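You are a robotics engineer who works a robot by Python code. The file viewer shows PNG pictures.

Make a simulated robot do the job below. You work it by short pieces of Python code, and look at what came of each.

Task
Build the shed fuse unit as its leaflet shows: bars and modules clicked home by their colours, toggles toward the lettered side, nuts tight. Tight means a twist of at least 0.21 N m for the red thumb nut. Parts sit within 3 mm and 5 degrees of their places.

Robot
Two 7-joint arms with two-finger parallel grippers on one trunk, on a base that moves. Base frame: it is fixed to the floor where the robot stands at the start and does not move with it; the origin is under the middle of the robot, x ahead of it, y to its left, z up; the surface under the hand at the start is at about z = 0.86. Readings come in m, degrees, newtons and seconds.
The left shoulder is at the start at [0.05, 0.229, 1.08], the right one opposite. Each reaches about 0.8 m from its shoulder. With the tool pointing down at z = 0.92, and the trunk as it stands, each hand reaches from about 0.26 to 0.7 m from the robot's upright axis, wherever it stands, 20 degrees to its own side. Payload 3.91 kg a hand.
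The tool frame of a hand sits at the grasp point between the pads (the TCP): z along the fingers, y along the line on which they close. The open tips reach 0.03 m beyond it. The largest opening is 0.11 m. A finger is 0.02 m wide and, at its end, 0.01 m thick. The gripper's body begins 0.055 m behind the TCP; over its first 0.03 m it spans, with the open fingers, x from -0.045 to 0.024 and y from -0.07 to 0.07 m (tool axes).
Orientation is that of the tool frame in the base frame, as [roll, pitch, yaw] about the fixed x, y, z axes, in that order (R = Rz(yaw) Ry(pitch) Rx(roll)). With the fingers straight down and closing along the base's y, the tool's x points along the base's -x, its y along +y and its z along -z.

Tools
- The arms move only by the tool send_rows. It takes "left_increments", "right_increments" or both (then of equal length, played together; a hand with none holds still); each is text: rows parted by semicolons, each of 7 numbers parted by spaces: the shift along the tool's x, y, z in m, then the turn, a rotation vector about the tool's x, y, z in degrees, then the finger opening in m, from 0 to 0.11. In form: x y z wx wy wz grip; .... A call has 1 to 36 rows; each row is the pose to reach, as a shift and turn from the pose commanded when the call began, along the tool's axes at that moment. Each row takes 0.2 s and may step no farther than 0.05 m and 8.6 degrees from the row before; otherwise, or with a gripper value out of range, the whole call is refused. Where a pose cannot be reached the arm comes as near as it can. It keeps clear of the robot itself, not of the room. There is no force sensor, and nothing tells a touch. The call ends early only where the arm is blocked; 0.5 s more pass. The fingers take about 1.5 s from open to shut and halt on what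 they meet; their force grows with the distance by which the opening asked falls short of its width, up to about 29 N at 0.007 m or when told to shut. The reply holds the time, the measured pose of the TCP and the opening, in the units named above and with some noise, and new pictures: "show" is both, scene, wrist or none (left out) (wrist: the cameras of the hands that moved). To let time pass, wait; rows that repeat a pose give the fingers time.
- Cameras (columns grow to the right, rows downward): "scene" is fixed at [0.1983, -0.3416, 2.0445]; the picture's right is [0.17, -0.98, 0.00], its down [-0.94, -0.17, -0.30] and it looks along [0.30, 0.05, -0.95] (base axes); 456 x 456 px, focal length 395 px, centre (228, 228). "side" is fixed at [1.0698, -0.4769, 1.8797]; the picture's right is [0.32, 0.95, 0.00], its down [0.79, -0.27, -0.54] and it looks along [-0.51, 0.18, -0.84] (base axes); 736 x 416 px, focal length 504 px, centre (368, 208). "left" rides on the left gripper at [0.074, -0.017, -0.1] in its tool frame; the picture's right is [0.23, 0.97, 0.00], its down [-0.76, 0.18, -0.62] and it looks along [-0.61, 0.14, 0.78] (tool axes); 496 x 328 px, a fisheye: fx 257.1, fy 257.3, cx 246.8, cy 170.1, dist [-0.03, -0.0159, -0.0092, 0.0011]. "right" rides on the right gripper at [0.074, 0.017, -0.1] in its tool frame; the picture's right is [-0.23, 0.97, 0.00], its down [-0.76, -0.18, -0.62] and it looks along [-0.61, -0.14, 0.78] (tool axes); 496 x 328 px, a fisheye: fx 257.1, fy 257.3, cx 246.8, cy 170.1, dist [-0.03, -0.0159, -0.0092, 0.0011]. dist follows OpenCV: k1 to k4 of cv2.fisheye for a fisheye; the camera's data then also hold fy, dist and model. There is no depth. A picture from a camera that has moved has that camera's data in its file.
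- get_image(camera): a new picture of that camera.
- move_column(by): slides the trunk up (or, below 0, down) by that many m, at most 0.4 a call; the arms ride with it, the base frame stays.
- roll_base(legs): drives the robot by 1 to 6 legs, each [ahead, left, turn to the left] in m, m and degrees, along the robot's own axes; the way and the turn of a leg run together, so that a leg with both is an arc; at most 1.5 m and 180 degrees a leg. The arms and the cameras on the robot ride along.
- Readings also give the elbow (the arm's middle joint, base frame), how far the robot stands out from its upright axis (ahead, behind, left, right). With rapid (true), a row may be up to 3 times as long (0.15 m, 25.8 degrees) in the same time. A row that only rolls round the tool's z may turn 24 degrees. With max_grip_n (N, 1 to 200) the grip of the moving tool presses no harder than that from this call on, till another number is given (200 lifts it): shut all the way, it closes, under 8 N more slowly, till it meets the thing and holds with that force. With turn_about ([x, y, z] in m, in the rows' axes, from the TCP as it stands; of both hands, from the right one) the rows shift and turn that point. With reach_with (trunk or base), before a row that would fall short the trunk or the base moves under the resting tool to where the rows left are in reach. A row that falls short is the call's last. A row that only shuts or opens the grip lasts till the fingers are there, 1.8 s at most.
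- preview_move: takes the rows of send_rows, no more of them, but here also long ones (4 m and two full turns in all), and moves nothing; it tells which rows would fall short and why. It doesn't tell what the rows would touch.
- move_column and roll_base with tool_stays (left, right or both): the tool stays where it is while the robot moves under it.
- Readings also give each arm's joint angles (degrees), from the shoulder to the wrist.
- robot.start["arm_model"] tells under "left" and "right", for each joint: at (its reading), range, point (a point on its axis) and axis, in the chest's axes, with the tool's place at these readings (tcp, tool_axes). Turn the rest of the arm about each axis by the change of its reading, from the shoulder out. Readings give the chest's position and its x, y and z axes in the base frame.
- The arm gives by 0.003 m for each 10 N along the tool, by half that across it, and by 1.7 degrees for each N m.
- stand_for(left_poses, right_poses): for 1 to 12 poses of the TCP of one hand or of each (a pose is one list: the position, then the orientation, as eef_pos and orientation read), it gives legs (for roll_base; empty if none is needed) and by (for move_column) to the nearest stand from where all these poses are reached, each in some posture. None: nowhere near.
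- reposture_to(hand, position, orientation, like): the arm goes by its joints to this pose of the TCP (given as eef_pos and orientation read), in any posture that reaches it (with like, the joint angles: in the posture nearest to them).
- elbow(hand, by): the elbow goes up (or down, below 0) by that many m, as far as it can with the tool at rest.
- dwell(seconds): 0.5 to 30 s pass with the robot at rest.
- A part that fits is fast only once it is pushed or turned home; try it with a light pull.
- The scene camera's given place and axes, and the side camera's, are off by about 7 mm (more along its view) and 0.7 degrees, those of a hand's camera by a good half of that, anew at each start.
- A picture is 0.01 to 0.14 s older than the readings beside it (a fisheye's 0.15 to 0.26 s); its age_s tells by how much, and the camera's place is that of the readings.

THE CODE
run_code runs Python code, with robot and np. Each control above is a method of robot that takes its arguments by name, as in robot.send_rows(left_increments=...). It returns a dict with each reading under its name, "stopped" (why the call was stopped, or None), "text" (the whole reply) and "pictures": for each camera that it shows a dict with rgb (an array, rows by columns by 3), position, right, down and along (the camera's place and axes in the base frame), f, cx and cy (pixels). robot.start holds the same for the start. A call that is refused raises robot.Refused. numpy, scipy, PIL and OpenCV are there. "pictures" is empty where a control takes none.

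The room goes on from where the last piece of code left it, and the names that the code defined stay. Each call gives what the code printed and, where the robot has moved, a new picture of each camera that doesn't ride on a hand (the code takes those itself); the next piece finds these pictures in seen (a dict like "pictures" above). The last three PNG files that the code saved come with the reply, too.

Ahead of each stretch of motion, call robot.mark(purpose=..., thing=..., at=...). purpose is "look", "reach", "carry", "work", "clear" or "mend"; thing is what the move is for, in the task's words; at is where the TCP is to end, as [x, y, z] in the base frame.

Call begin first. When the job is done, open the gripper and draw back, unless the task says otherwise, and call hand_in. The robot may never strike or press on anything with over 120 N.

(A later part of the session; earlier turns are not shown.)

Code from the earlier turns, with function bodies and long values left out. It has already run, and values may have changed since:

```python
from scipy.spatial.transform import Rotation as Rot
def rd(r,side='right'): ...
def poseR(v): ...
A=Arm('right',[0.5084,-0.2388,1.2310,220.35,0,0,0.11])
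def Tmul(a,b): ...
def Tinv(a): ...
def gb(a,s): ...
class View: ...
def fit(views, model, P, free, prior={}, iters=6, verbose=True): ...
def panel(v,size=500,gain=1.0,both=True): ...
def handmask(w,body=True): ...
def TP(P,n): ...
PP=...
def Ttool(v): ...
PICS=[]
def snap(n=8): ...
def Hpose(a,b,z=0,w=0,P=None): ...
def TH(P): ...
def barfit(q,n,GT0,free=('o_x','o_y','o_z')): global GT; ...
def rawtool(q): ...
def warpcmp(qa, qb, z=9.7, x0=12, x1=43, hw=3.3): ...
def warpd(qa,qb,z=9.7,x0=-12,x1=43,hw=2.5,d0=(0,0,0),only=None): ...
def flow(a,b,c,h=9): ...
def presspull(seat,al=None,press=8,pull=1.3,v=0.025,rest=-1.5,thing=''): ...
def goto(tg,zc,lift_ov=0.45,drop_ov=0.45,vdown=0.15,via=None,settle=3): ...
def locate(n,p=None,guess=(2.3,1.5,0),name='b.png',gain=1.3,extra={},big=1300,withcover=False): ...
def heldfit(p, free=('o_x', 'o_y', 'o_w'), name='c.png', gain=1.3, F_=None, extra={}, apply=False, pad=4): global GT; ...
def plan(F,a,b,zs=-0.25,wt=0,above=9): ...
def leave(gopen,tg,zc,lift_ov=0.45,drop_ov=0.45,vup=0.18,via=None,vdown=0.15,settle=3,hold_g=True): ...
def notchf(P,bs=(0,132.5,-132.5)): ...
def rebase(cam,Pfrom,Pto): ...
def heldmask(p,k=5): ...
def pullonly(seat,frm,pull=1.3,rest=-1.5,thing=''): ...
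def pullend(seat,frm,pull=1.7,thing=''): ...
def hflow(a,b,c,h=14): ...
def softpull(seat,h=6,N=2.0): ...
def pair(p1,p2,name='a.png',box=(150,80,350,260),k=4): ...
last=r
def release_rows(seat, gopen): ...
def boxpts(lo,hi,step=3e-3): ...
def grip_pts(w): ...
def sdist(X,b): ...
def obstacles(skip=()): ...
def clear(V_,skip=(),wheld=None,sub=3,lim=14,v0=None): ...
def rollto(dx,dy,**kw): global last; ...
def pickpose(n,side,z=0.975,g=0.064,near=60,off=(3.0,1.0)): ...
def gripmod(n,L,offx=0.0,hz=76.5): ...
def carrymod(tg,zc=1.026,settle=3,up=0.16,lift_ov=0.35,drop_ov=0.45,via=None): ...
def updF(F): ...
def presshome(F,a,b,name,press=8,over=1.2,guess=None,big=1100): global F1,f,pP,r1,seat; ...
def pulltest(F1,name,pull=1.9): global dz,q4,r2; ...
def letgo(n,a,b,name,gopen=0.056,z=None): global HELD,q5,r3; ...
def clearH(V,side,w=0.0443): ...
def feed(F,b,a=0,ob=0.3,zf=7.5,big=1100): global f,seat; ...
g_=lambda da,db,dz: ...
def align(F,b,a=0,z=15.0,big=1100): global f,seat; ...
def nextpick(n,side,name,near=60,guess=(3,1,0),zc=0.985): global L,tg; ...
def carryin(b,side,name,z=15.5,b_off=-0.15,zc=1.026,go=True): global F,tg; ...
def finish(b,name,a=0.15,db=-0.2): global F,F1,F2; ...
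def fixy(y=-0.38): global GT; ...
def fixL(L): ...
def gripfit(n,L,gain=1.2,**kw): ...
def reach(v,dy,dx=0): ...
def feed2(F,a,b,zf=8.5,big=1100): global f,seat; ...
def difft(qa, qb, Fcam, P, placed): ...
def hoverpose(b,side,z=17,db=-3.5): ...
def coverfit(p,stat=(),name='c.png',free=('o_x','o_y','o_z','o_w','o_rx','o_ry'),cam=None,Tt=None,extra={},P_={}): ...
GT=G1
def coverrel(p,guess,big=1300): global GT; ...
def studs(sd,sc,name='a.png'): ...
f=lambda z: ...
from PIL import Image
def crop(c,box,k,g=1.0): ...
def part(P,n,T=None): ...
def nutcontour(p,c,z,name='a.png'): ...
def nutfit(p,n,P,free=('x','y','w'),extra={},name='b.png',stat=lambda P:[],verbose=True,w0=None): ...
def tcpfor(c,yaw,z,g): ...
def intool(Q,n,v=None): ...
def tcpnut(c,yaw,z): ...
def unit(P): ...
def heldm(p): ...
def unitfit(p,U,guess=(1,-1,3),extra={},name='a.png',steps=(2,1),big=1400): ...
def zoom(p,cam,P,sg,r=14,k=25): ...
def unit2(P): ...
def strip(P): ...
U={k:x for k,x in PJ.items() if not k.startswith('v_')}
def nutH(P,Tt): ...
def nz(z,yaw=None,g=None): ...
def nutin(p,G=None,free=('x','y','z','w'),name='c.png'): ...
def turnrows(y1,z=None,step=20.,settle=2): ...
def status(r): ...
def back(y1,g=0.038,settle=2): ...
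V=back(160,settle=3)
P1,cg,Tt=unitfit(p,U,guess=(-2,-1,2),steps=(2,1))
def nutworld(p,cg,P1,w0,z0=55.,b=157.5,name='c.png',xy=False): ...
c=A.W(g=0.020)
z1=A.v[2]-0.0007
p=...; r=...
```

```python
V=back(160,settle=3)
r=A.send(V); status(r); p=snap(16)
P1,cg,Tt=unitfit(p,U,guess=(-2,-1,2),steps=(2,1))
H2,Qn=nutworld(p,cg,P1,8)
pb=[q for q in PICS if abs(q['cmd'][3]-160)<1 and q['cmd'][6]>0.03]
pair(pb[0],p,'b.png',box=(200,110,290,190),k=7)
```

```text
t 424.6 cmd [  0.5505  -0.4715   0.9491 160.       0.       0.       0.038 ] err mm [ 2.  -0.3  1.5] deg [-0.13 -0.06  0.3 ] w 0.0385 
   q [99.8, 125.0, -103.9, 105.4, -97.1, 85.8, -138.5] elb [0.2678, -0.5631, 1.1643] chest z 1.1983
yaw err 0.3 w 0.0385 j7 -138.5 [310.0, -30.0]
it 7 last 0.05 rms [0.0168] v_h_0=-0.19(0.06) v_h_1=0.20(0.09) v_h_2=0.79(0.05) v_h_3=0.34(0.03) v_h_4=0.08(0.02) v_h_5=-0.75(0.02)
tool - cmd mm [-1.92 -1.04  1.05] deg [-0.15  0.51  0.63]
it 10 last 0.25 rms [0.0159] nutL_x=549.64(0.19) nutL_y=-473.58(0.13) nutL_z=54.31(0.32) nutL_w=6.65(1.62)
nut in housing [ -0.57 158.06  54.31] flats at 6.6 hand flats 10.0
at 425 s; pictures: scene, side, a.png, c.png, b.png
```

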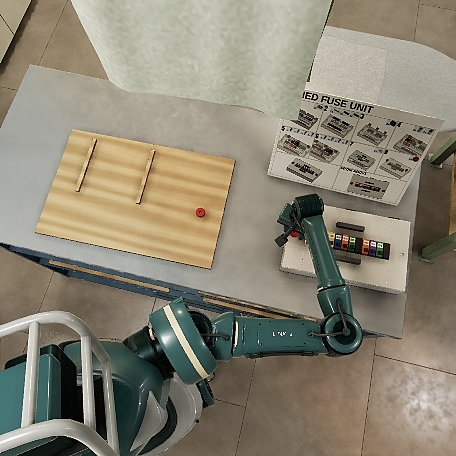

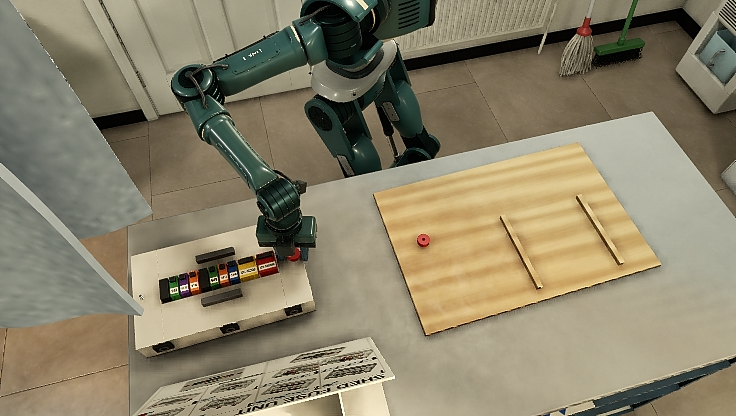

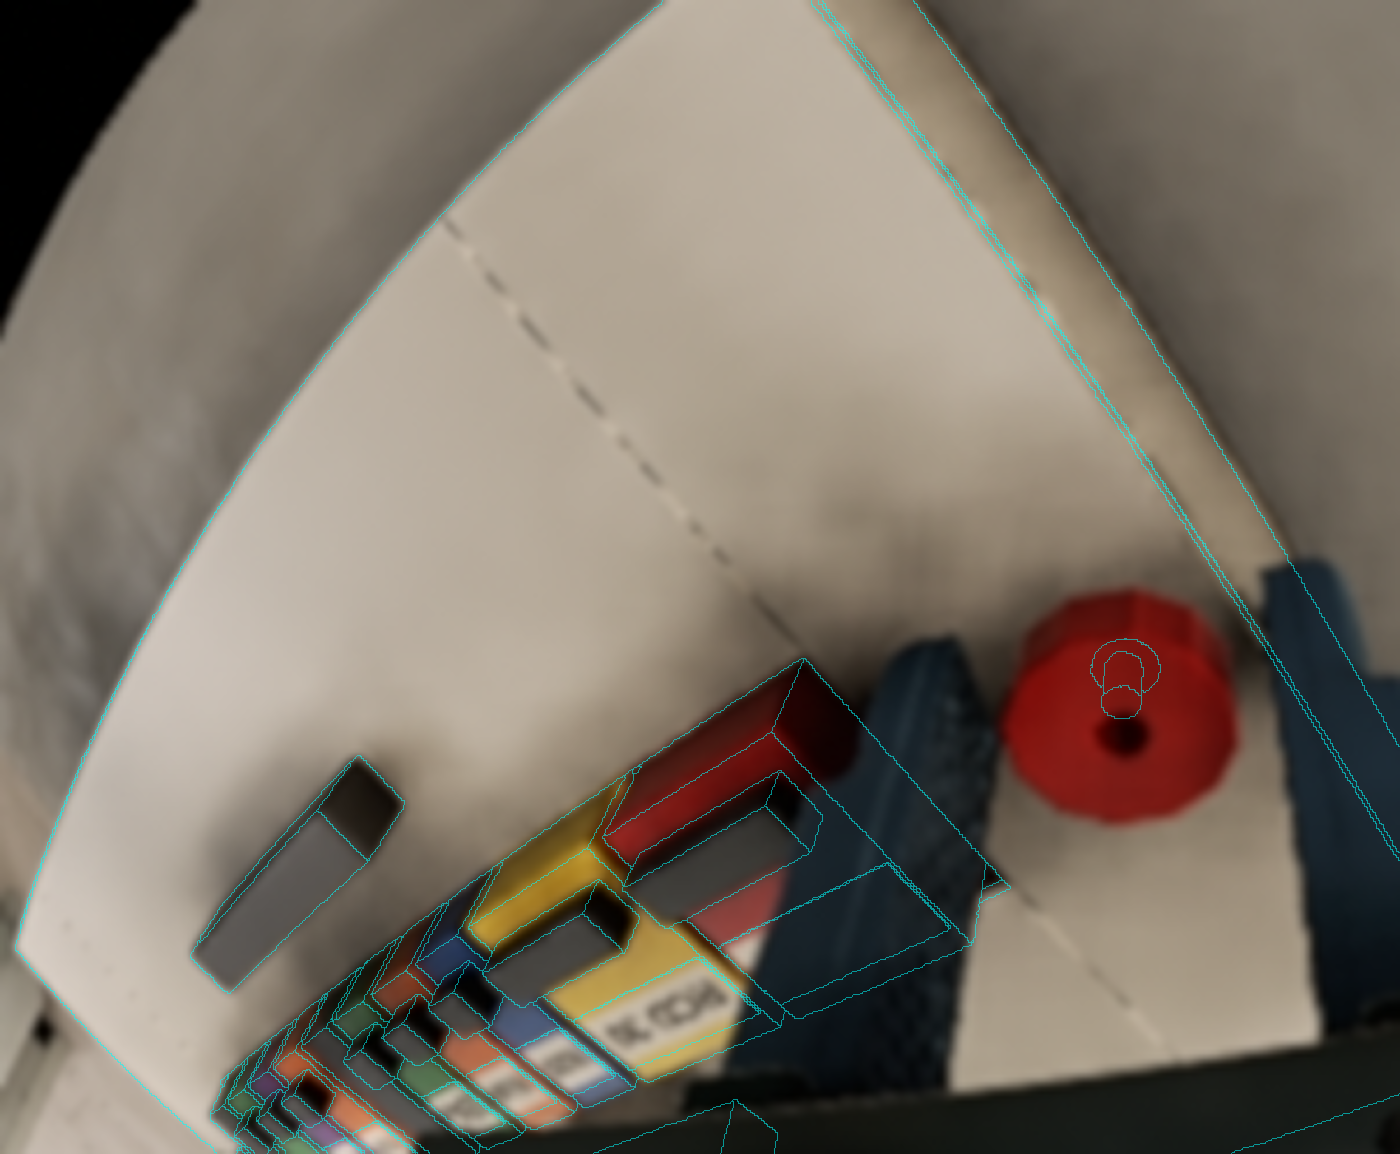

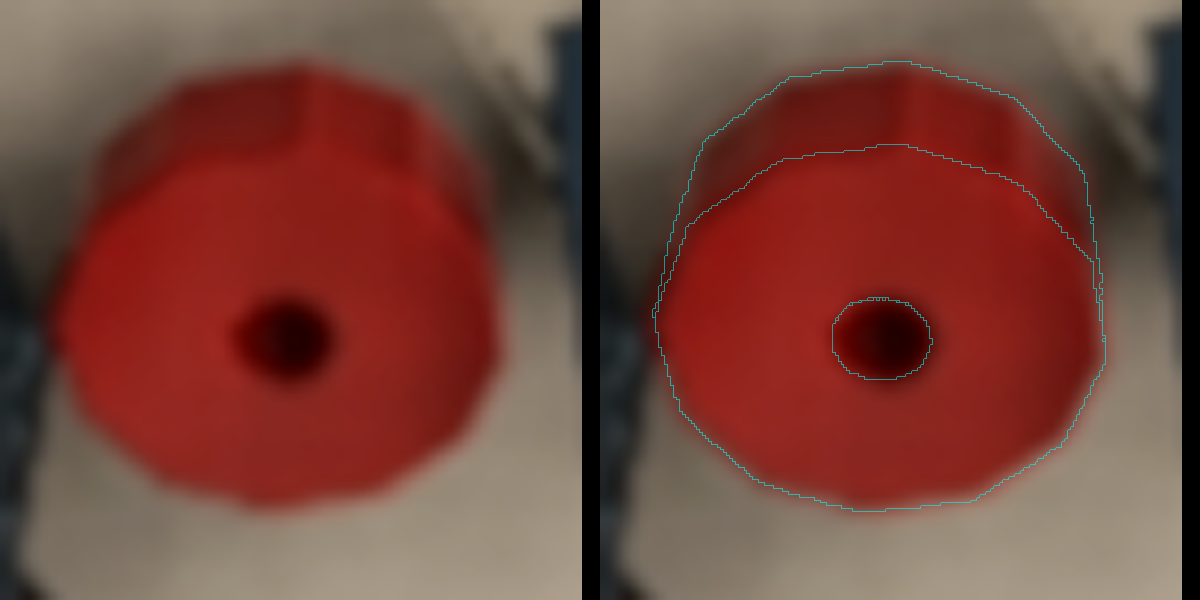

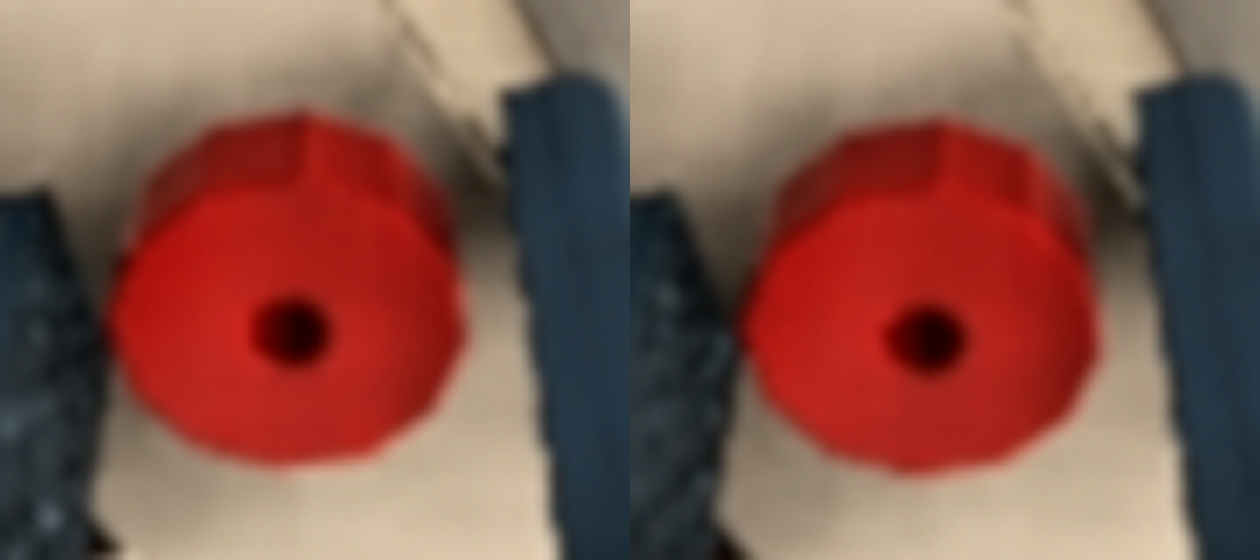

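```python
def twist(G0,G1): 
    a=lambda G:np.degrees(np.arctan2(G[0][1,0],G[0][0,0])); return a(G1)-a(G0)
def lag(p,w0=0.,name='c.png'):
    # the nut's turn in the grip, counter-clockwise seen from above, modulo 30
    T=Tmul(Ttool(p['cmd']),GT); w=p['cmd'][3]-90; P=dict(PP,nutL_x=T[1][0]*1e3,nutL_y=T[1][1]*1e3,nutL_z=T[1][2]*1e3-PP['bz']); best=None
    hm=handmask(p['w'])
    for d in(-10,0,10):
        Q=dict(P,nutL_w=w+d); v=View(p,None,part(Q,'nutL'),hide=hm,hp=2.5,pad=4)
        Q=fit([v],lambda P:part(P,'nutL'),Q,{'nutL_x':.2,'nutL_y':.2,'nutL_w':2},iters=10,verbose=False); rm=np.sqrt(np.mean(v.r**2))
        if best is None or rm<best[0]: best=(rm,Q,v)
    Q=best[1]; a=panel(best[2],600,1.2); Image.fromarray(np.hstack([a[:600],a[600:]])).save(name)
    return (Q['nutL_w']-w+15)%30-15,Tmul(Tinv(Ttool(p['cmd'])),TP(Q,'nutL'))[1]*1e3
c=A.W(g=0.020,yaw=157); r=A.send(np.vstack([c,c]),quiet=True); status(r); w0=r['right_width']
p=snap(8); l0,pos=lag(p); print(round(l0,1),np.round(pos,2))
for y1 in (57,-43,-143):
    r=A.send(turnrows(y1,step=22,settle=1),quiet=True); print(r['time'],y1,np.round(A.e*1e3,1),end=' '); status(r)
    p=snap(8); l,pos=lag(p); print('lag',round(l,1),np.round(pos,2))
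    if A.er[2]>0.45 or abs(l-l0)>4.5: break
```

```text
yaw err 0.0 w 0.0277 j7 -135.3 [310.0, -30.0]
-0.3 [-3.01 -0.66 34.5 ]
427.1 57 [ 1.8 -0.2  1.3] yaw err 0.0 w 0.0273 j7 -35.5 [210.0, -130.0]
lag 0.3 [-2.68 -1.11 34.5 ]
429.0 -43 [ 2.5 -0.2  2. ] yaw err -0.2 w 0.0262 j7 63.5 [110.0, -230.0]
lag 2.5 [-4.32 -1.51 34.5 ]
430.7 -143 [ 1.1 -0.2  2.8] yaw err -0.1 w 0.0262 j7 162.0 [10.0, -330.0]
lag 6.9 [-4.46 -0.84 34.5 ]
at 431 s; pictures: scene, side, c.png
```

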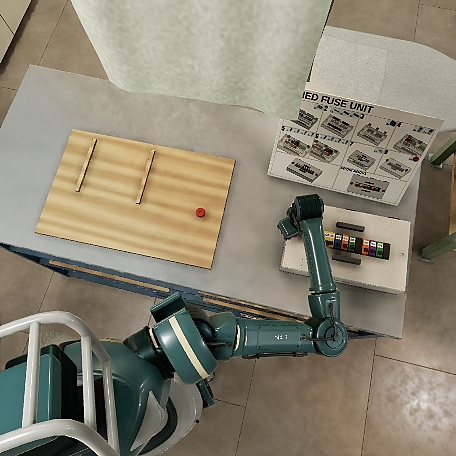

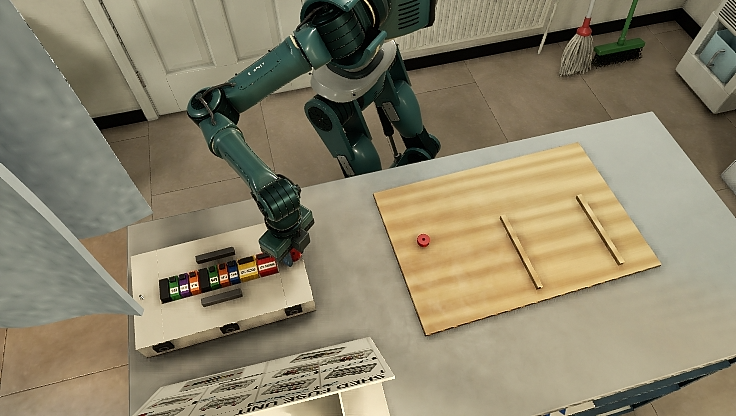

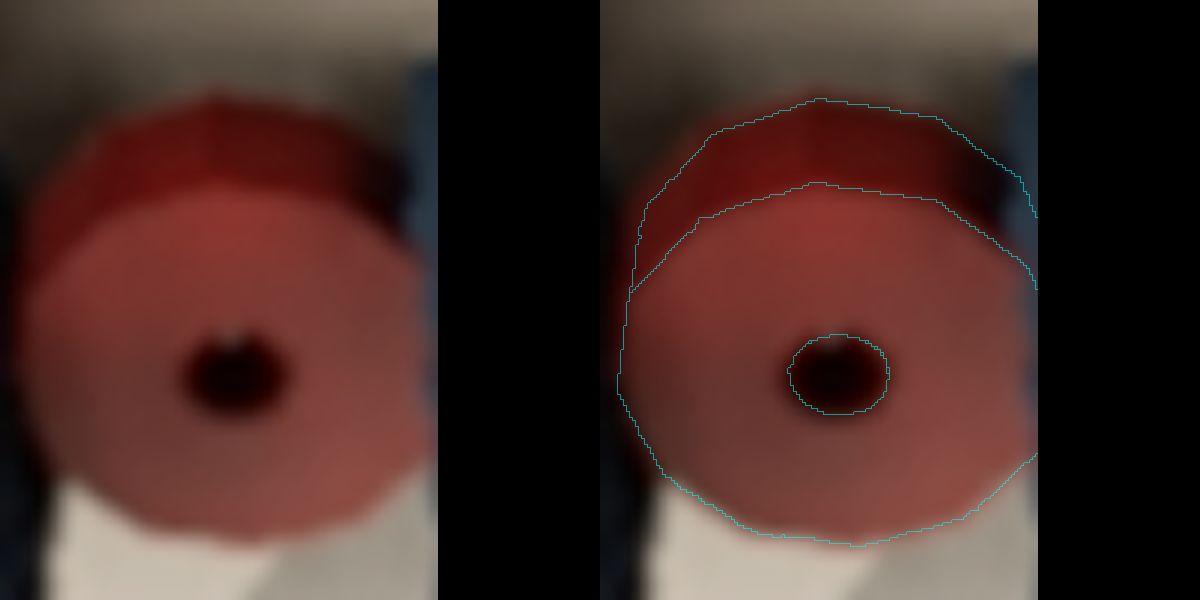

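```python
r_=robot.get_image(camera='right'); print({k:v for k,v in r_.items() if k not in('pictures','text')})
HELD='nutL'
ps=[q for q in PICS[160:] if q['cmd'][3]<-130]+[snap(12)]
for q in ps:
    print(q['cmd'][2:4],q['w']); P1,cg,Tt=unitfit(q,U,guess=(-2.5,-2.5,3),steps=(2,1))
Image.fromarray(np.hstack([crop(q,(205,115,280,185),5,1.3) for q in PICS[-5:-1]])).save('b.png')
```

```text
{'stopped': None, 'taken': ''}
[   0.9498 -140.    ] 0.0265
it 6 last 0.06 rms [0.0268] v_h_0=-1.18(0.05) v_h_1=0.17(0.05) v_h_2=-2.08(0.05) v_h_3=-0.35(0.02) v_h_4=0.60(0.02) v_h_5=-0.22(0.01)
tool - cmd mm [-3.06 -2.56  5.23] deg [ 0.45 -0.17  0.55]
nut in housing [ -0.35 158.8   56.55]
[   0.9491 -140.    ] 0.0284
it 8 last 0.77 rms [0.0376] v_h_0=0.86(0.15) v_h_1=-1.09(0.10) v_h_2=-3.65(0.20) v_h_3=-0.51(0.04) v_h_4=0.51(0.05) v_h_5=-0.59(0.04)
tool - cmd mm [-5.4  -1.64  5.89] deg [ 0.25 -0.44  0.78]
nut in housing [ -2.55 159.55  56.51]
[   0.9491 -143.    ] 0.0262
it 8 last 2.09 rms [0.032] v_h_0=-1.48(0.08) v_h_1=0.90(0.05) v_h_2=-1.13(0.09) v_h_3=0.39(0.02) v_h_4=0.76(0.03) v_h_5=-1.54(0.02)
tool - cmd mm [-3.18 -2.5   3.9 ] deg [-0.5   0.22  1.67]
nut in housing [ -0.66 158.2   54.48]
[   0.9491 -143.    ] 0.0262
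it 8 last 1.95 rms [0.0313] v_h_0=-1.68(0.09) v_h_1=0.83(0.05) v_h_2=-1.05(0.08) v_h_3=0.42(0.02) v_h_4=0.83(0.03) v_h_5=-1.65(0.02)
tool - cmd mm [-3.23 -2.54  3.74] deg [-0.53  0.25  1.81]
nut in housing [ -0.71 158.15  54.33]
at 431 s; pictures: a.png, b.png
```

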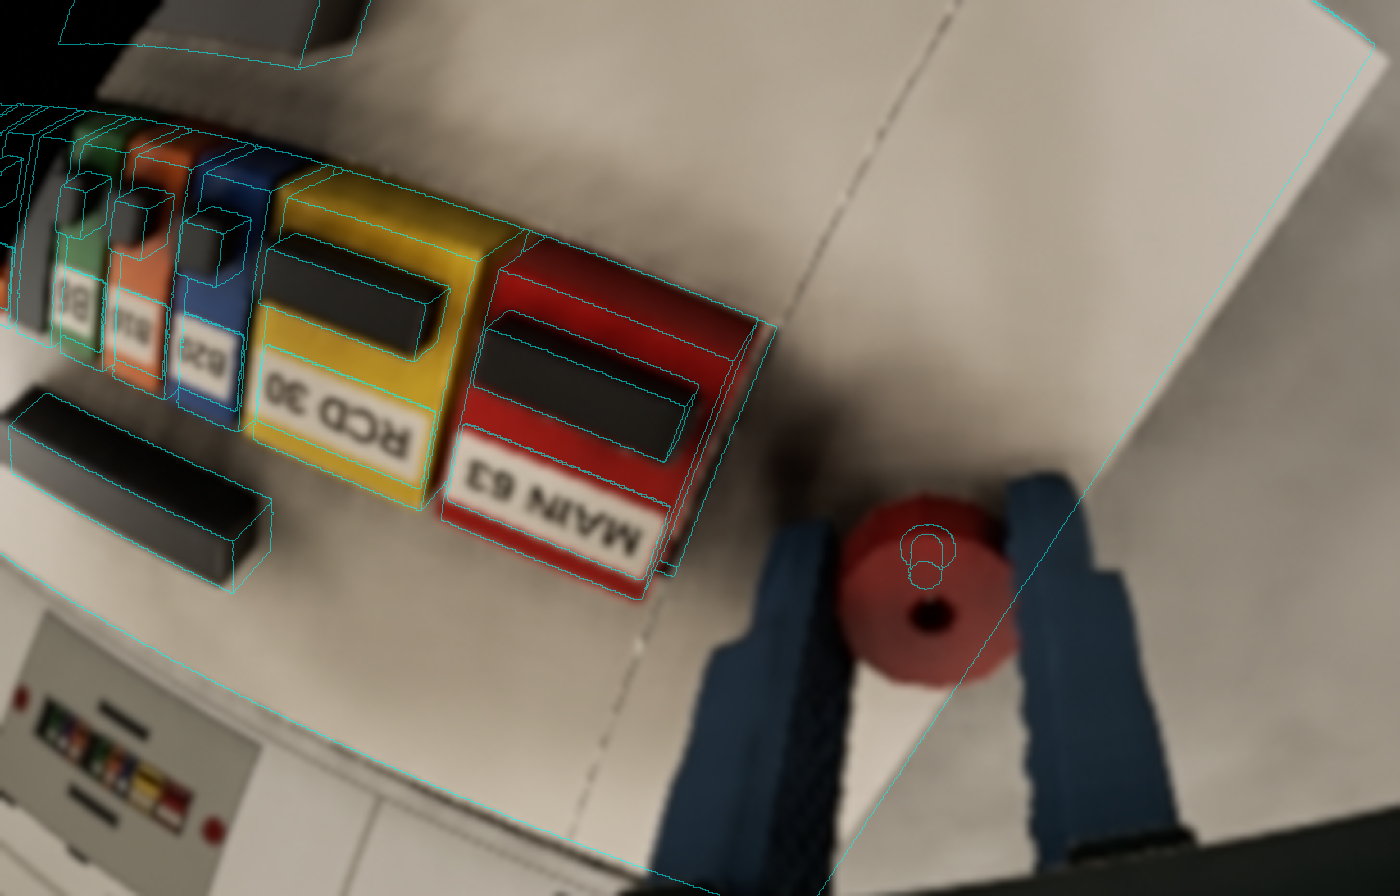

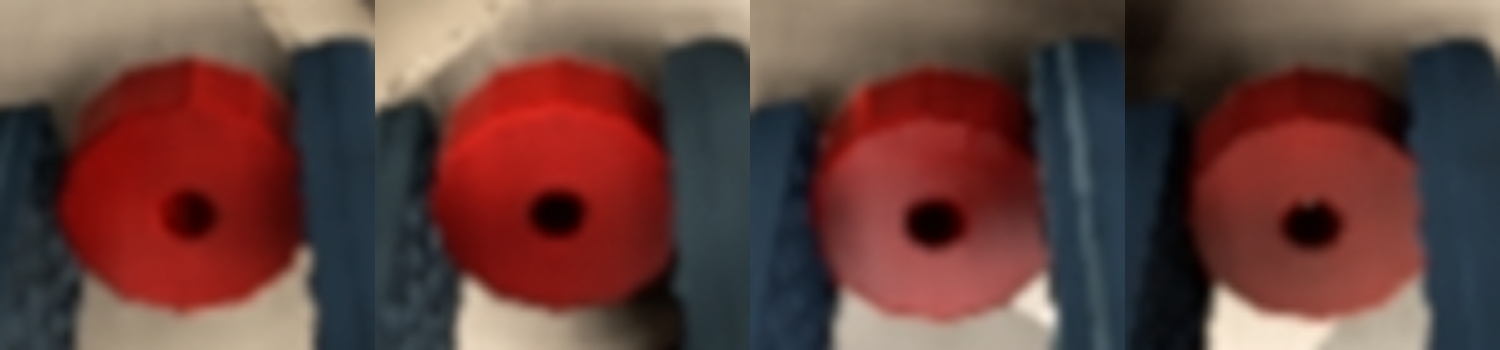

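```python
q=PICS[-1]
P1,cg,Tt=unitfit(q,U,guess=(-3,-2.5,1),steps=(4,3,2,1,1))
P1b,cgb,Ttb=unitfit(ps[1],U,guess=(-3,-2.5,2),steps=(4,3,2,1,1),name='b.png')
print(last['text'])
```

```text
it 8 last 0.44 rms [0.0263] v_h_0=-5.50(0.06) v_h_1=0.16(0.04) v_h_2=-2.24(0.05) v_h_3=-0.13(0.02) v_h_4=2.24(0.02) v_h_5=-2.33(0.01)
it 8 last 0.15 rms [0.0262] v_h_0=-5.79(0.06) v_h_1=-0.13(0.04) v_h_2=-2.37(0.05) v_h_3=-0.25(0.02) v_h_4=2.34(0.02) v_h_5=-2.33(0.01)
tool - cmd mm [-3.87 -3.3   3.14] deg [ 0.43 -0.06  3.29]
nut in housing [ -1.21 158.01  53.75]
it 8 last 0.78 rms [0.0375] v_h_0=0.04(0.13) v_h_1=-2.62(0.10) v_h_2=-5.88(0.19) v_h_3=-1.43(0.04) v_h_4=0.56(0.04) v_h_5=-0.60(0.04)
it 8 last 0.68 rms [0.0374] v_h_0=1.15(0.15) v_h_1=-2.40(0.10) v_h_2=-8.07(0.17) v_h_3=-1.55(0.04) v_h_4=0.73(0.05) v_h_5=-0.79(0.04)
tool - cmd mm [-8.05 -1.77  9.05] deg [ 0.75 -1.35  1.09]
nut in housing [ -4.66 159.68  59.73]
time: 430.7
left_eef_pos: [0.1482, 0.4348, 1.2708]
left_orientation: [-179.9, 0.0, -104.7]
left_width: 0.1101
left_joint angles: [139.1, 51.2, -114.0, 81.1, -62.9, 110.0, -116.8]
left_elbow: [-0.1212, 0.3564, 1.3498]
right_eef_pos: [0.5516, -0.4717, 0.9519]
right_orientation: [180.0, -0.4, -143.1]
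right_width: 0.0262
right_joint angles: [120.2, 128.7, -110.0, 105.4, -106.7, 99.1, 162.0]
right_elbow: [0.2655, -0.5492, 1.0999]
right joints allow a turn about the tool's z of: [10.0, -330.0]
trunk travel left (down, up): [-0.417, 0.086]
robot x, y, heading: [0.0286, -0.1153, 40.4]
stands out: [0.498, 0.295, 0.527, 0.666]
chest position: [0.0298, -0.1158, 1.1971]
chest axes: [[0.7623, 0.6472, 0.0002], [-0.6472, 0.7623, 0.0001], [-0.0001, -0.0002, 1.0]]
at 431 s; pictures: a.png, b.png
```

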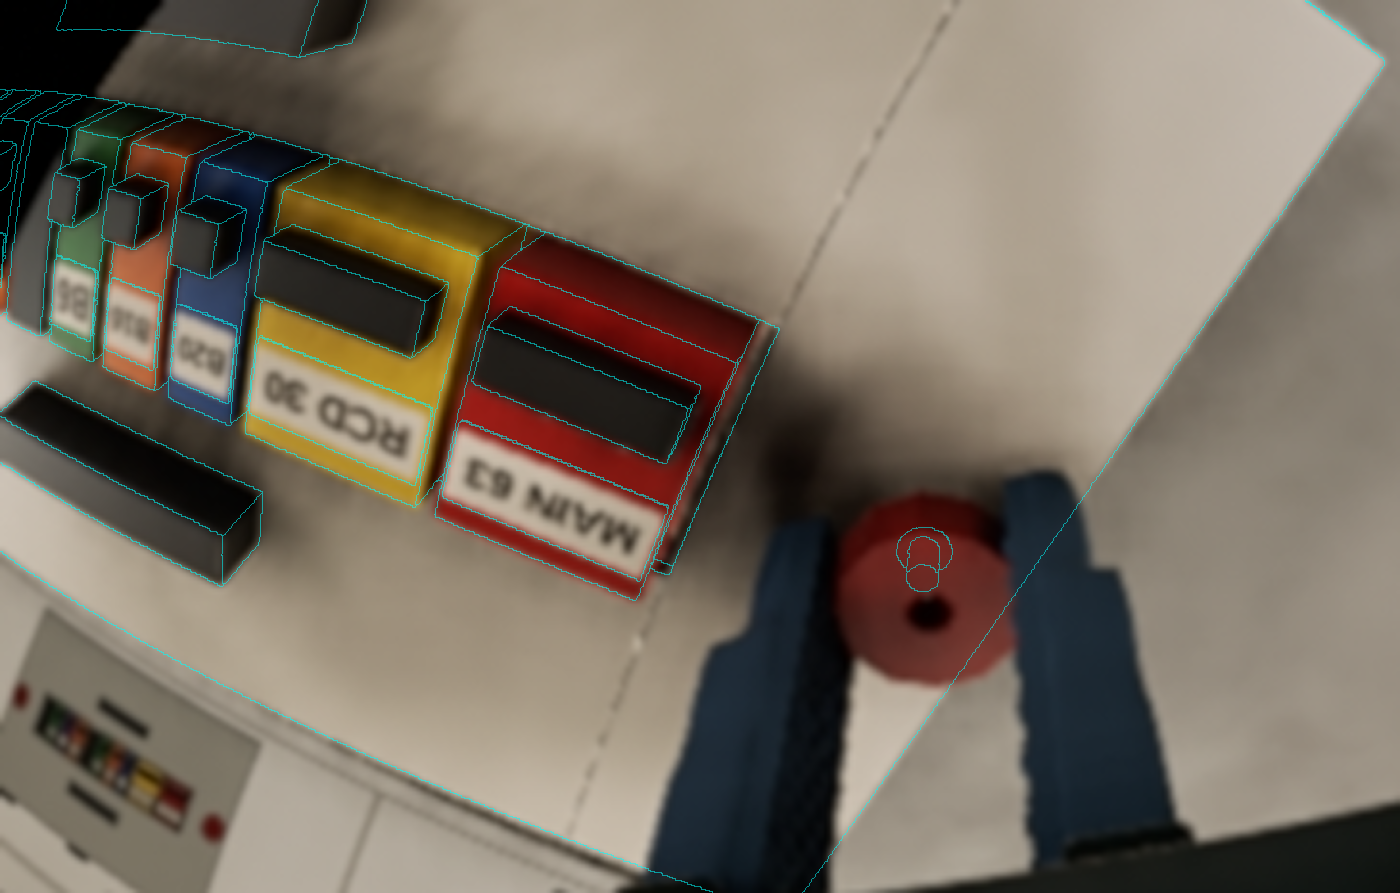

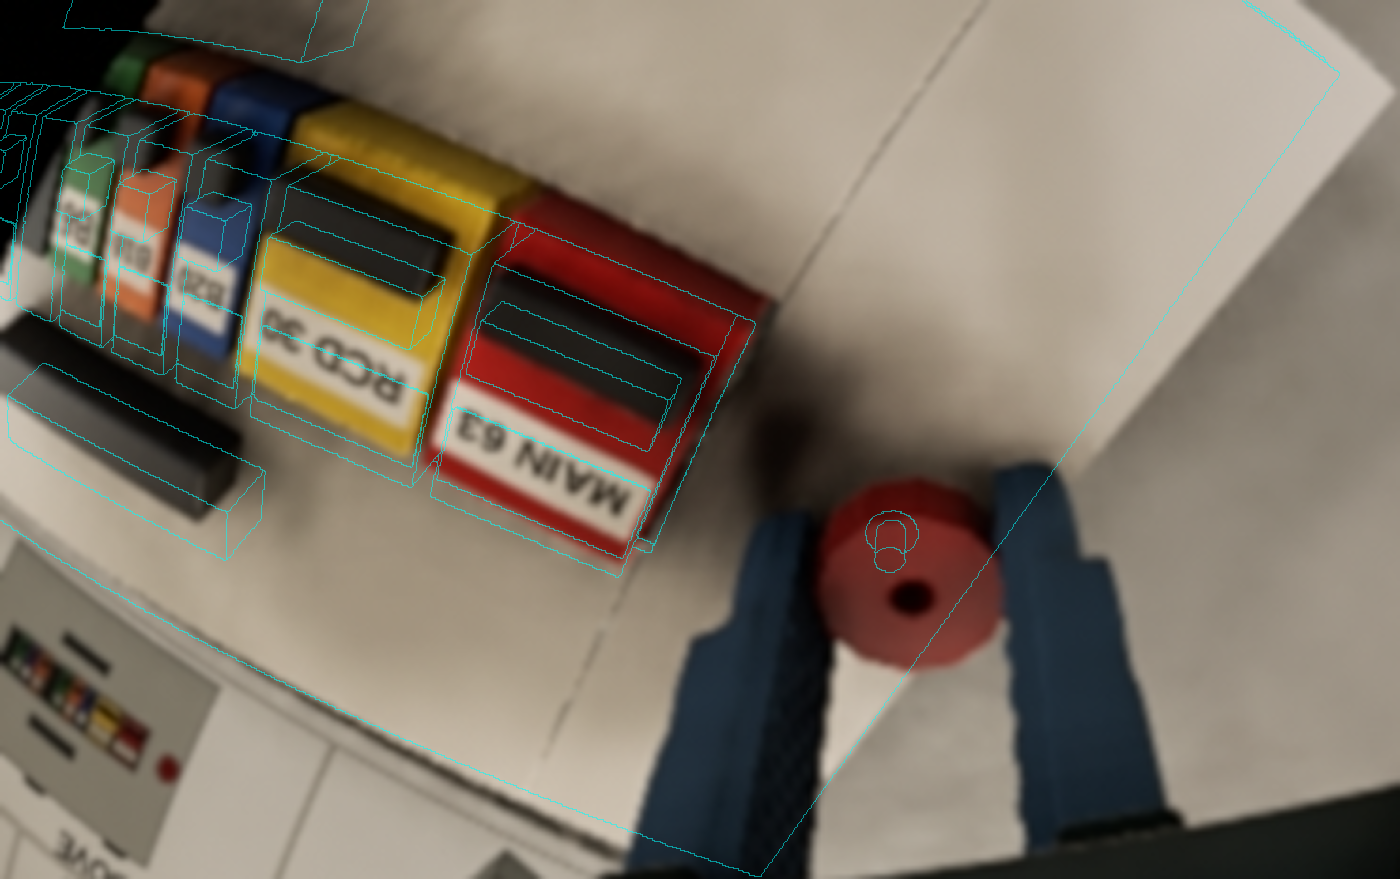

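```python
def settle(t=0.5):
    global last
    r=robot.dwell(seconds=t); last=r; p_,R=rd(r,'right'); A.e=p_-A.v[:3]; A.er=Rot.from_matrix(R@poseR(A.v).T).as_rotvec(degrees=True); print(r['time'],np.round(A.e*1e3,1),end=' '); status(r); return r
settle(); p=snap(12); l,pos=lag(p); print('lag',round(l,1),np.round(pos,2))
P1,cg,Tt=unitfit(p,U,guess=(-3,-2.5,2),steps=(3,2,1,1))
for i in range(len(PICS)-6,len(PICS)-2):
    q=PICS[i]; print(i,q['cmd'][3],q.get('age_s'))
```

```text
431.2 [ 1.1 -0.2  2.8] Traceback (most recent call last):
  File "code212", line 4, in <module>
    settle(); p=snap(12); l,pos=lag(p); print('lag',round(l,1),np.round(pos,2))
    ~~~~~~^^
  File "code212", line 3, in settle
    r=robot.dwell(seconds=t); last=r; p_,R=rd(r,'right'); A.e=p_-A.v[:3]; A.er=Rot.from_matrix(R@poseR(A.v).T).as_rotvec(degrees=True); print(r['time'],np.round(A.e*1e3,1),end=' '); status(r); return r
                                                                                                                                                                                      ~~~~~~^^^
  File "code202", line 7, in status
    def status(r): print('yaw err',np.round(A.er[2],2),'w',r['right_width'],'j7',r['right_joint angles'][6],r["right joints allow a turn about the tool's z of"])
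                                                                                                            ~^^^^^^^^^^^^^^^^^^^^^^^^^^^^^^^^^^^^^^^^^^^^^^^^^^^
KeyError: "right joints allow a turn about the tool's z of"
at 431 s; pictures: scene, side
```

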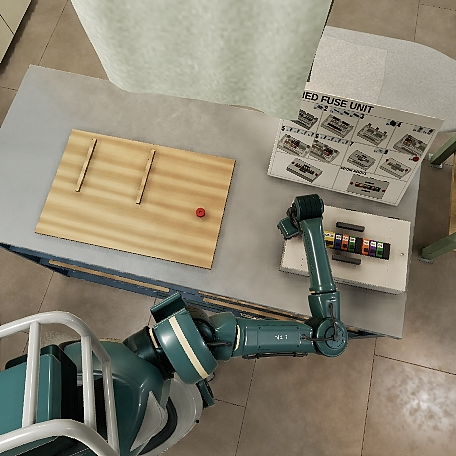

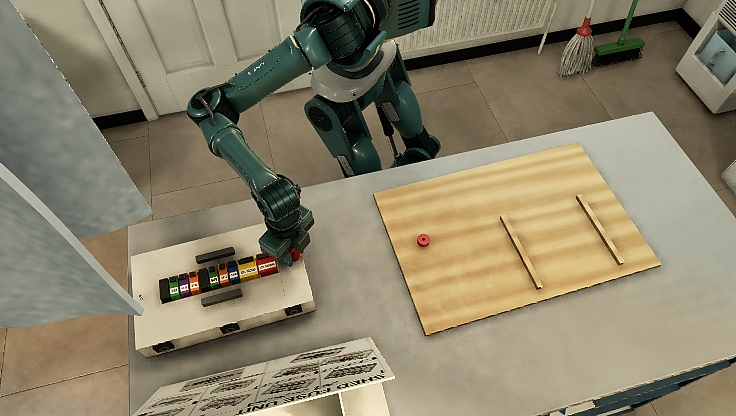

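```python
def status(r): print('yaw err',np.round(A.er[2],2),'w',r['right_width'],'j7',r['right_joint angles'][6],r.get("right joints allow a turn about the tool's z of"))
status(last); p=snap(12); l,pos=lag(p); print('lag',round(l,1),np.round(pos,2))
P1,cg,Tt=unitfit(p,U,guess=(-3,-2.5,2),steps=(3,2,1,1))
```

```text
yaw err -0.1 w 0.0262 j7 162.0 None
lag 4.7 [-4.42 -0.79 34.5 ]
it 8 last 0.17 rms [0.0254] v_h_0=-1.48(0.06) v_h_1=-0.61(0.04) v_h_2=-1.87(0.05) v_h_3=-0.21(0.02) v_h_4=0.53(0.02) v_h_5=0.11(0.01)
it 2 last 0.05 rms [0.025] v_h_0=-1.44(0.06) v_h_1=-0.61(0.04) v_h_2=-1.85(0.05) v_h_3=-0.20(0.02) v_h_4=0.52(0.02) v_h_5=0.10(0.01)
tool - cmd mm [-4.06 -3.24  3.34] deg [0.51 0.   0.25]
nut in housing [ -1.38 157.99  53.95]
at 431 s; pictures: c.png, a.png
```

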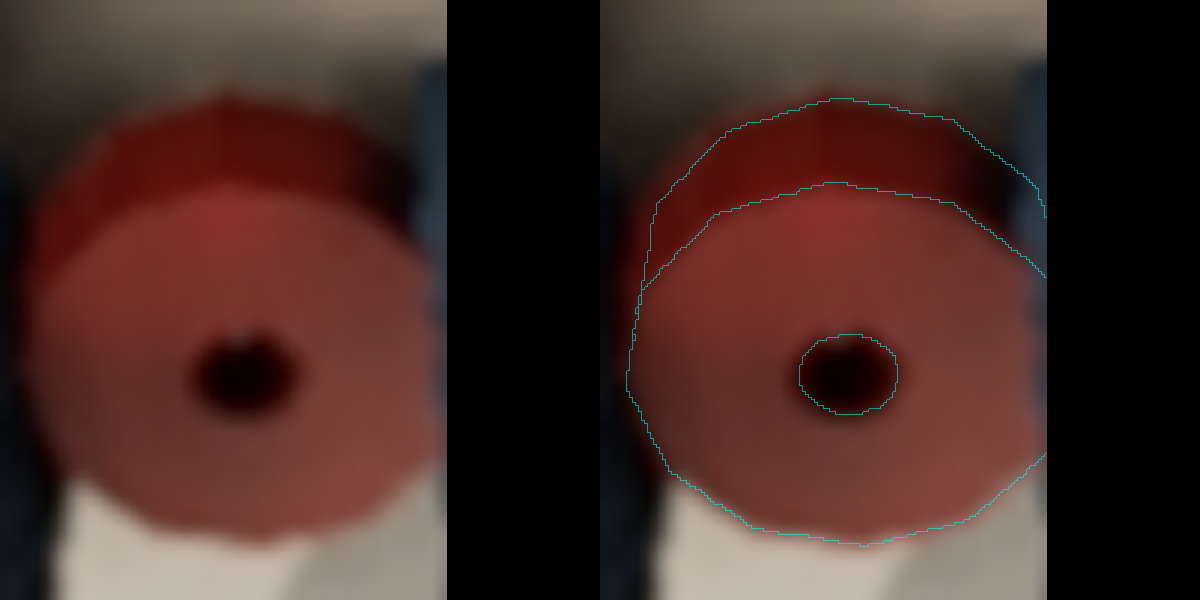

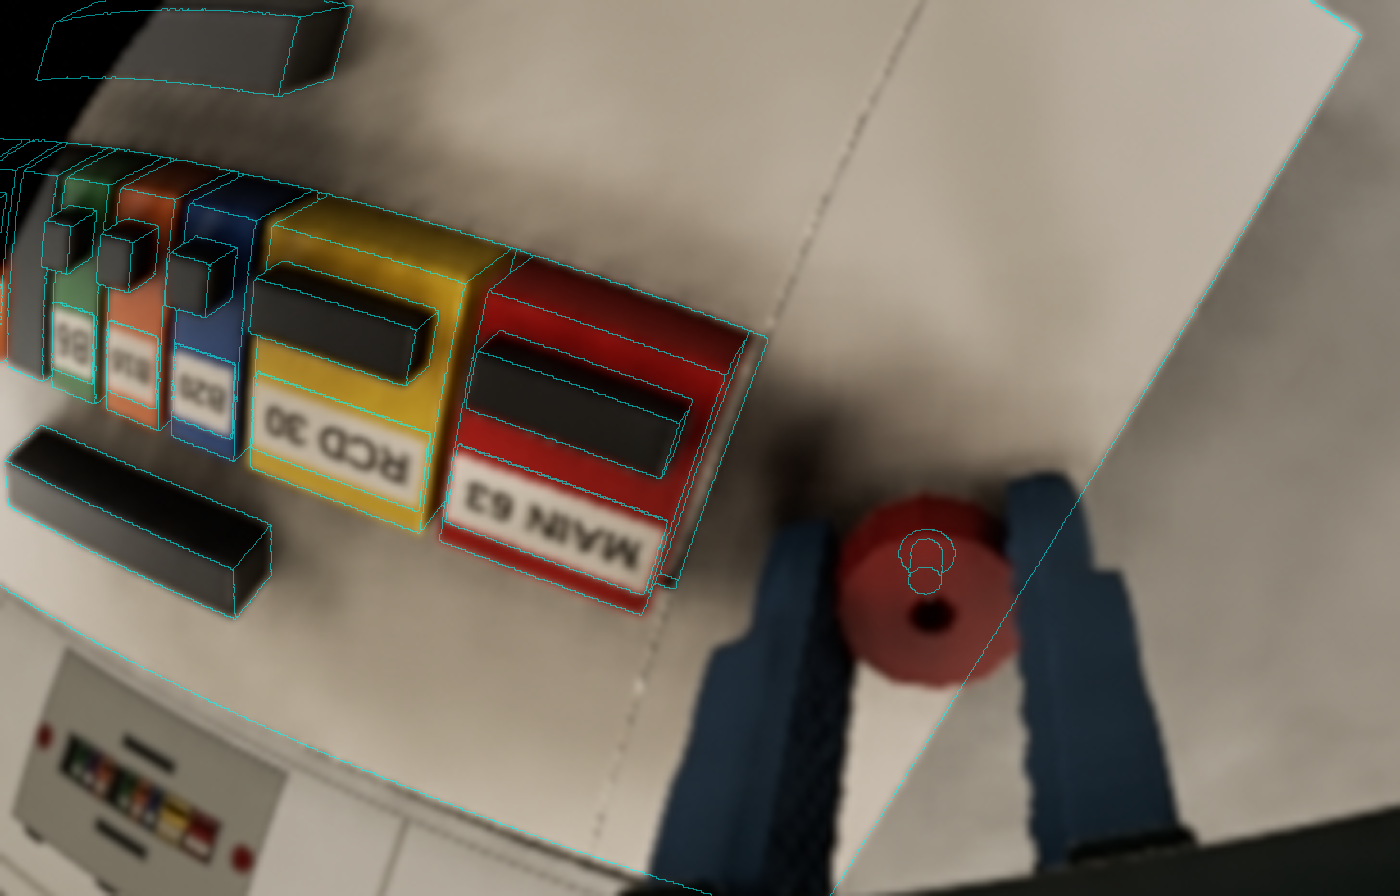

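```python
HELD=None
V=back(161,settle=3)
r=A.send(V); status(r); p=snap(16)
P1,cg,Tt=unitfit(p,U,guess=(-2,-1,2),steps=(2,1))
H3,Qn=nutworld(p,cg,P1,12)
```

```text
t 435.1 cmd [  0.5505  -0.4715   0.9491 161.       0.       0.       0.038 ] err mm [3.2 0.7 2. ] deg [-0.03 -0.09  0.1 ] w 0.0382 
   q [100.2, 125.0, -104.3, 105.2, -97.2, 85.9, -139.5] elb [0.2673, -0.5641, 1.1696] chest z 1.1994
yaw err 0.1 w 0.0382 j7 -139.5 [310.0, -30.0]
it 7 last 0.07 rms [0.0173] v_h_0=-0.29(0.06) v_h_1=0.72(0.07) v_h_2=0.81(0.05) v_h_3=0.34(0.02) v_h_4=0.14(0.02) v_h_5=-0.59(0.02)
tool - cmd mm [-1.55 -1.23  1.35] deg [-0.03  0.42  0.55]
it 8 last 0.06 rms [0.0168] nutL_x=550.01(0.17) nutL_y=-473.84(0.12) nutL_z=52.88(0.28) nutL_w=12.51(1.39)
nut in housing [ -0.2  157.81  52.88] flats at 12.5 hand flats 11.0
at 435 s; pictures: scene, side, a.png, c.png
```

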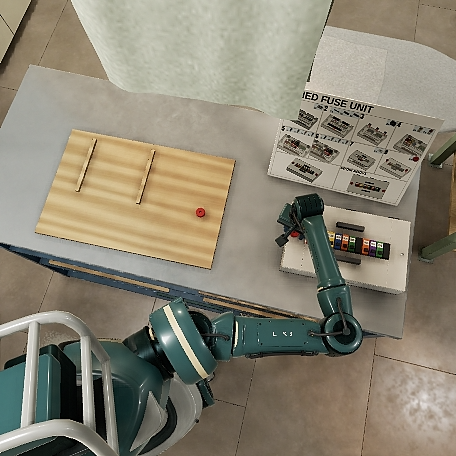

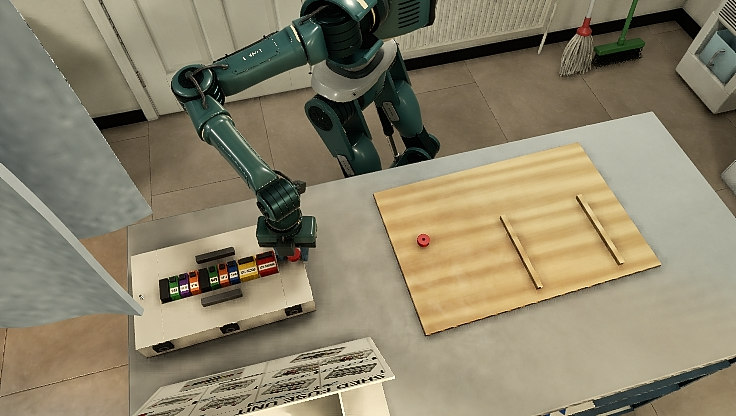

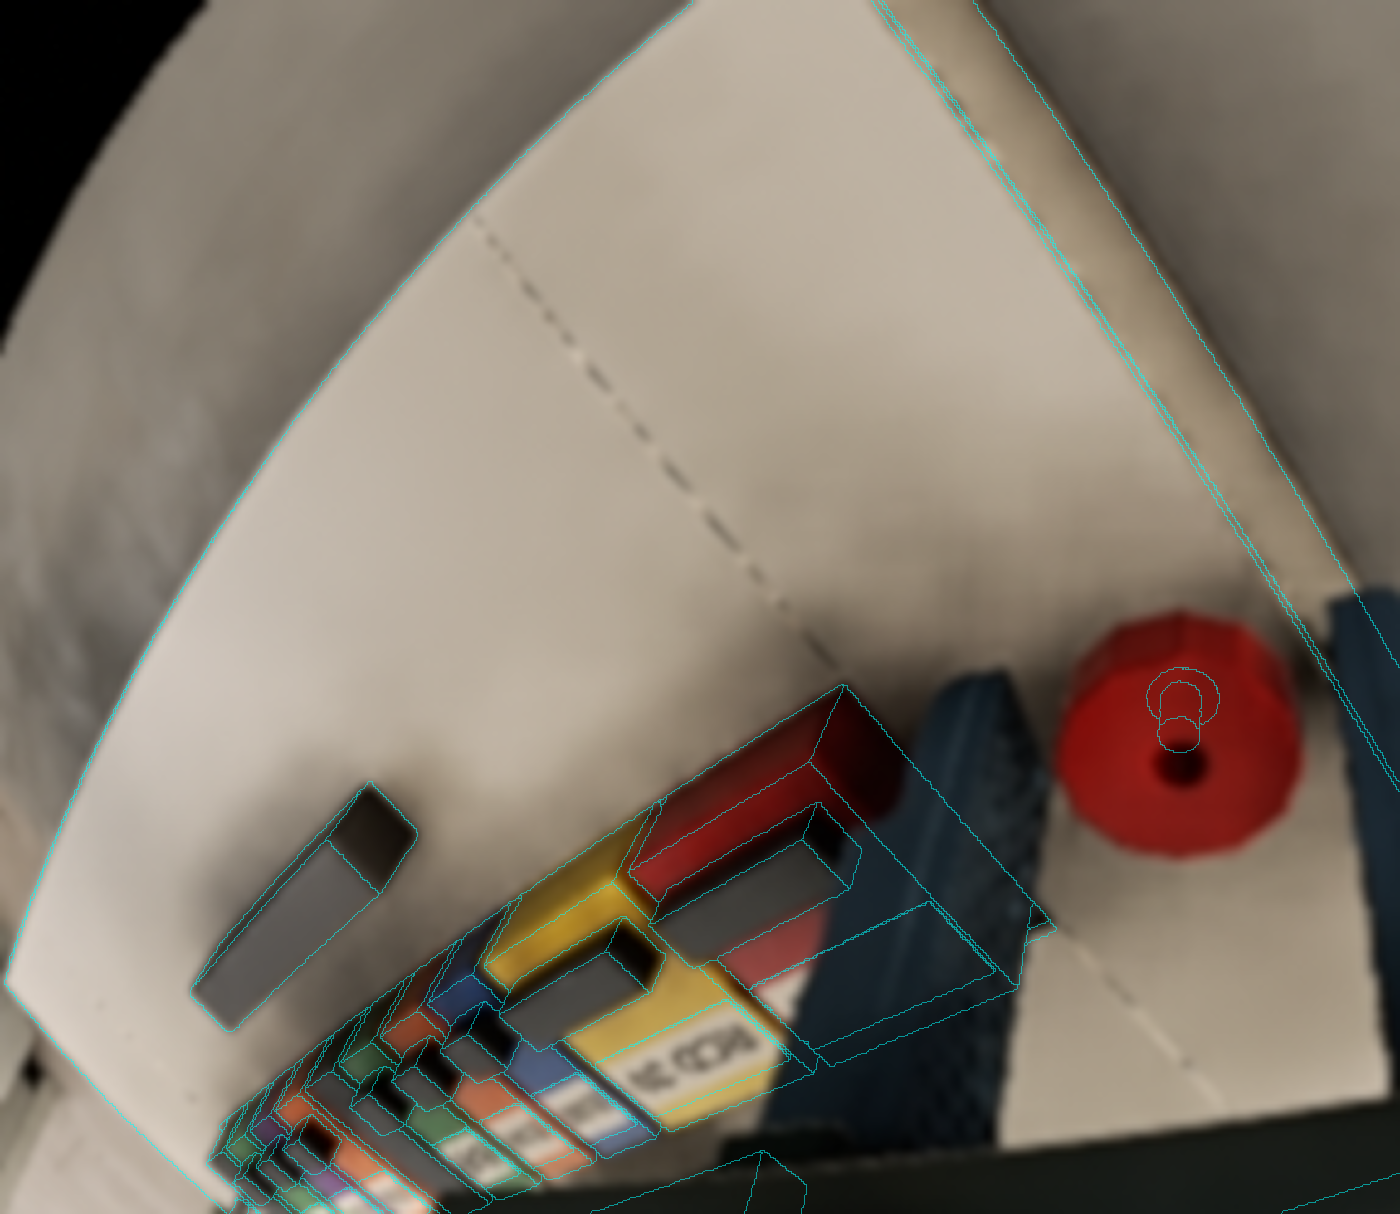

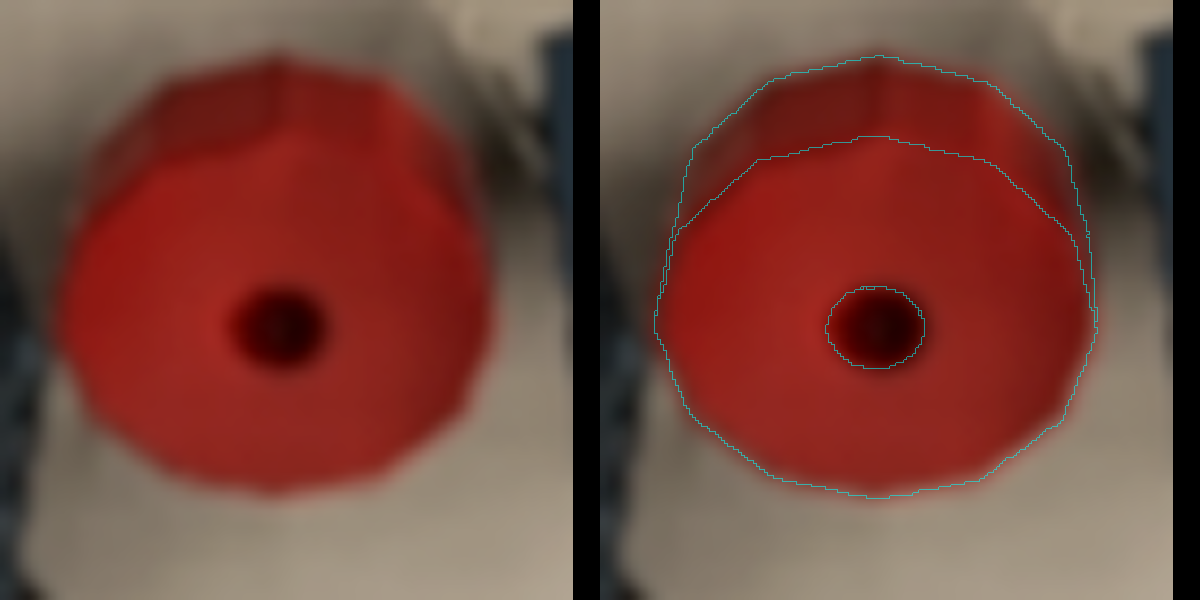

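```python
c=A.W(g=0.020,yaw=162); r=A.send(np.vstack([c,c]),quiet=True); status(r)
p=snap(8); l0,pos=lag(p); print(round(l0,1),np.round(pos,2))
z1=A.v[2]-0.0005
for y1 in (62,-38,-138):
    r=A.send(turnrows(y1,z=z1,step=22,settle=2),quiet=True); print(r['time'],y1,np.round(A.e*1e3,1),end=' '); status(r)
    p=snap(8); l,pos=lag(p); print('lag',round(l,1),np.round(pos,2))
    if A.er[2]>0.45 or abs(l-l0)>7: break
Image.fromarray(crop(PICS[-2] if y1==-138 else p,(0,0,496,328),2.8,1.1)).save('a.png')
```

```text
yaw err 0.3 w 0.0275 j7 -140.7 [320.0, -30.0]
0.4 [-1.99 -0.77 34.5 ]
437.8 62 [1.1 0.4 3.2] yaw err -0.1 w 0.0271 j7 -40.7 [220.0, -130.0]
lag 0.2 [-1.77 -0.94 34.5 ]
439.7 -38 [1.6 1.3 2.8] yaw err -0.2 w 0.027 j7 58.6 [120.0, -230.0]
lag -1.2 [-2.12 -1.39 34.5 ]
441.4 -138 [1.5 2.2 2.8] yaw err -0.0 w 0.0267 j7 157.1 [20.0, -330.0]
lag -2.4 [-2.26 -0.78 34.5 ]
at 441 s; pictures: scene, side, c.png, a.png
```

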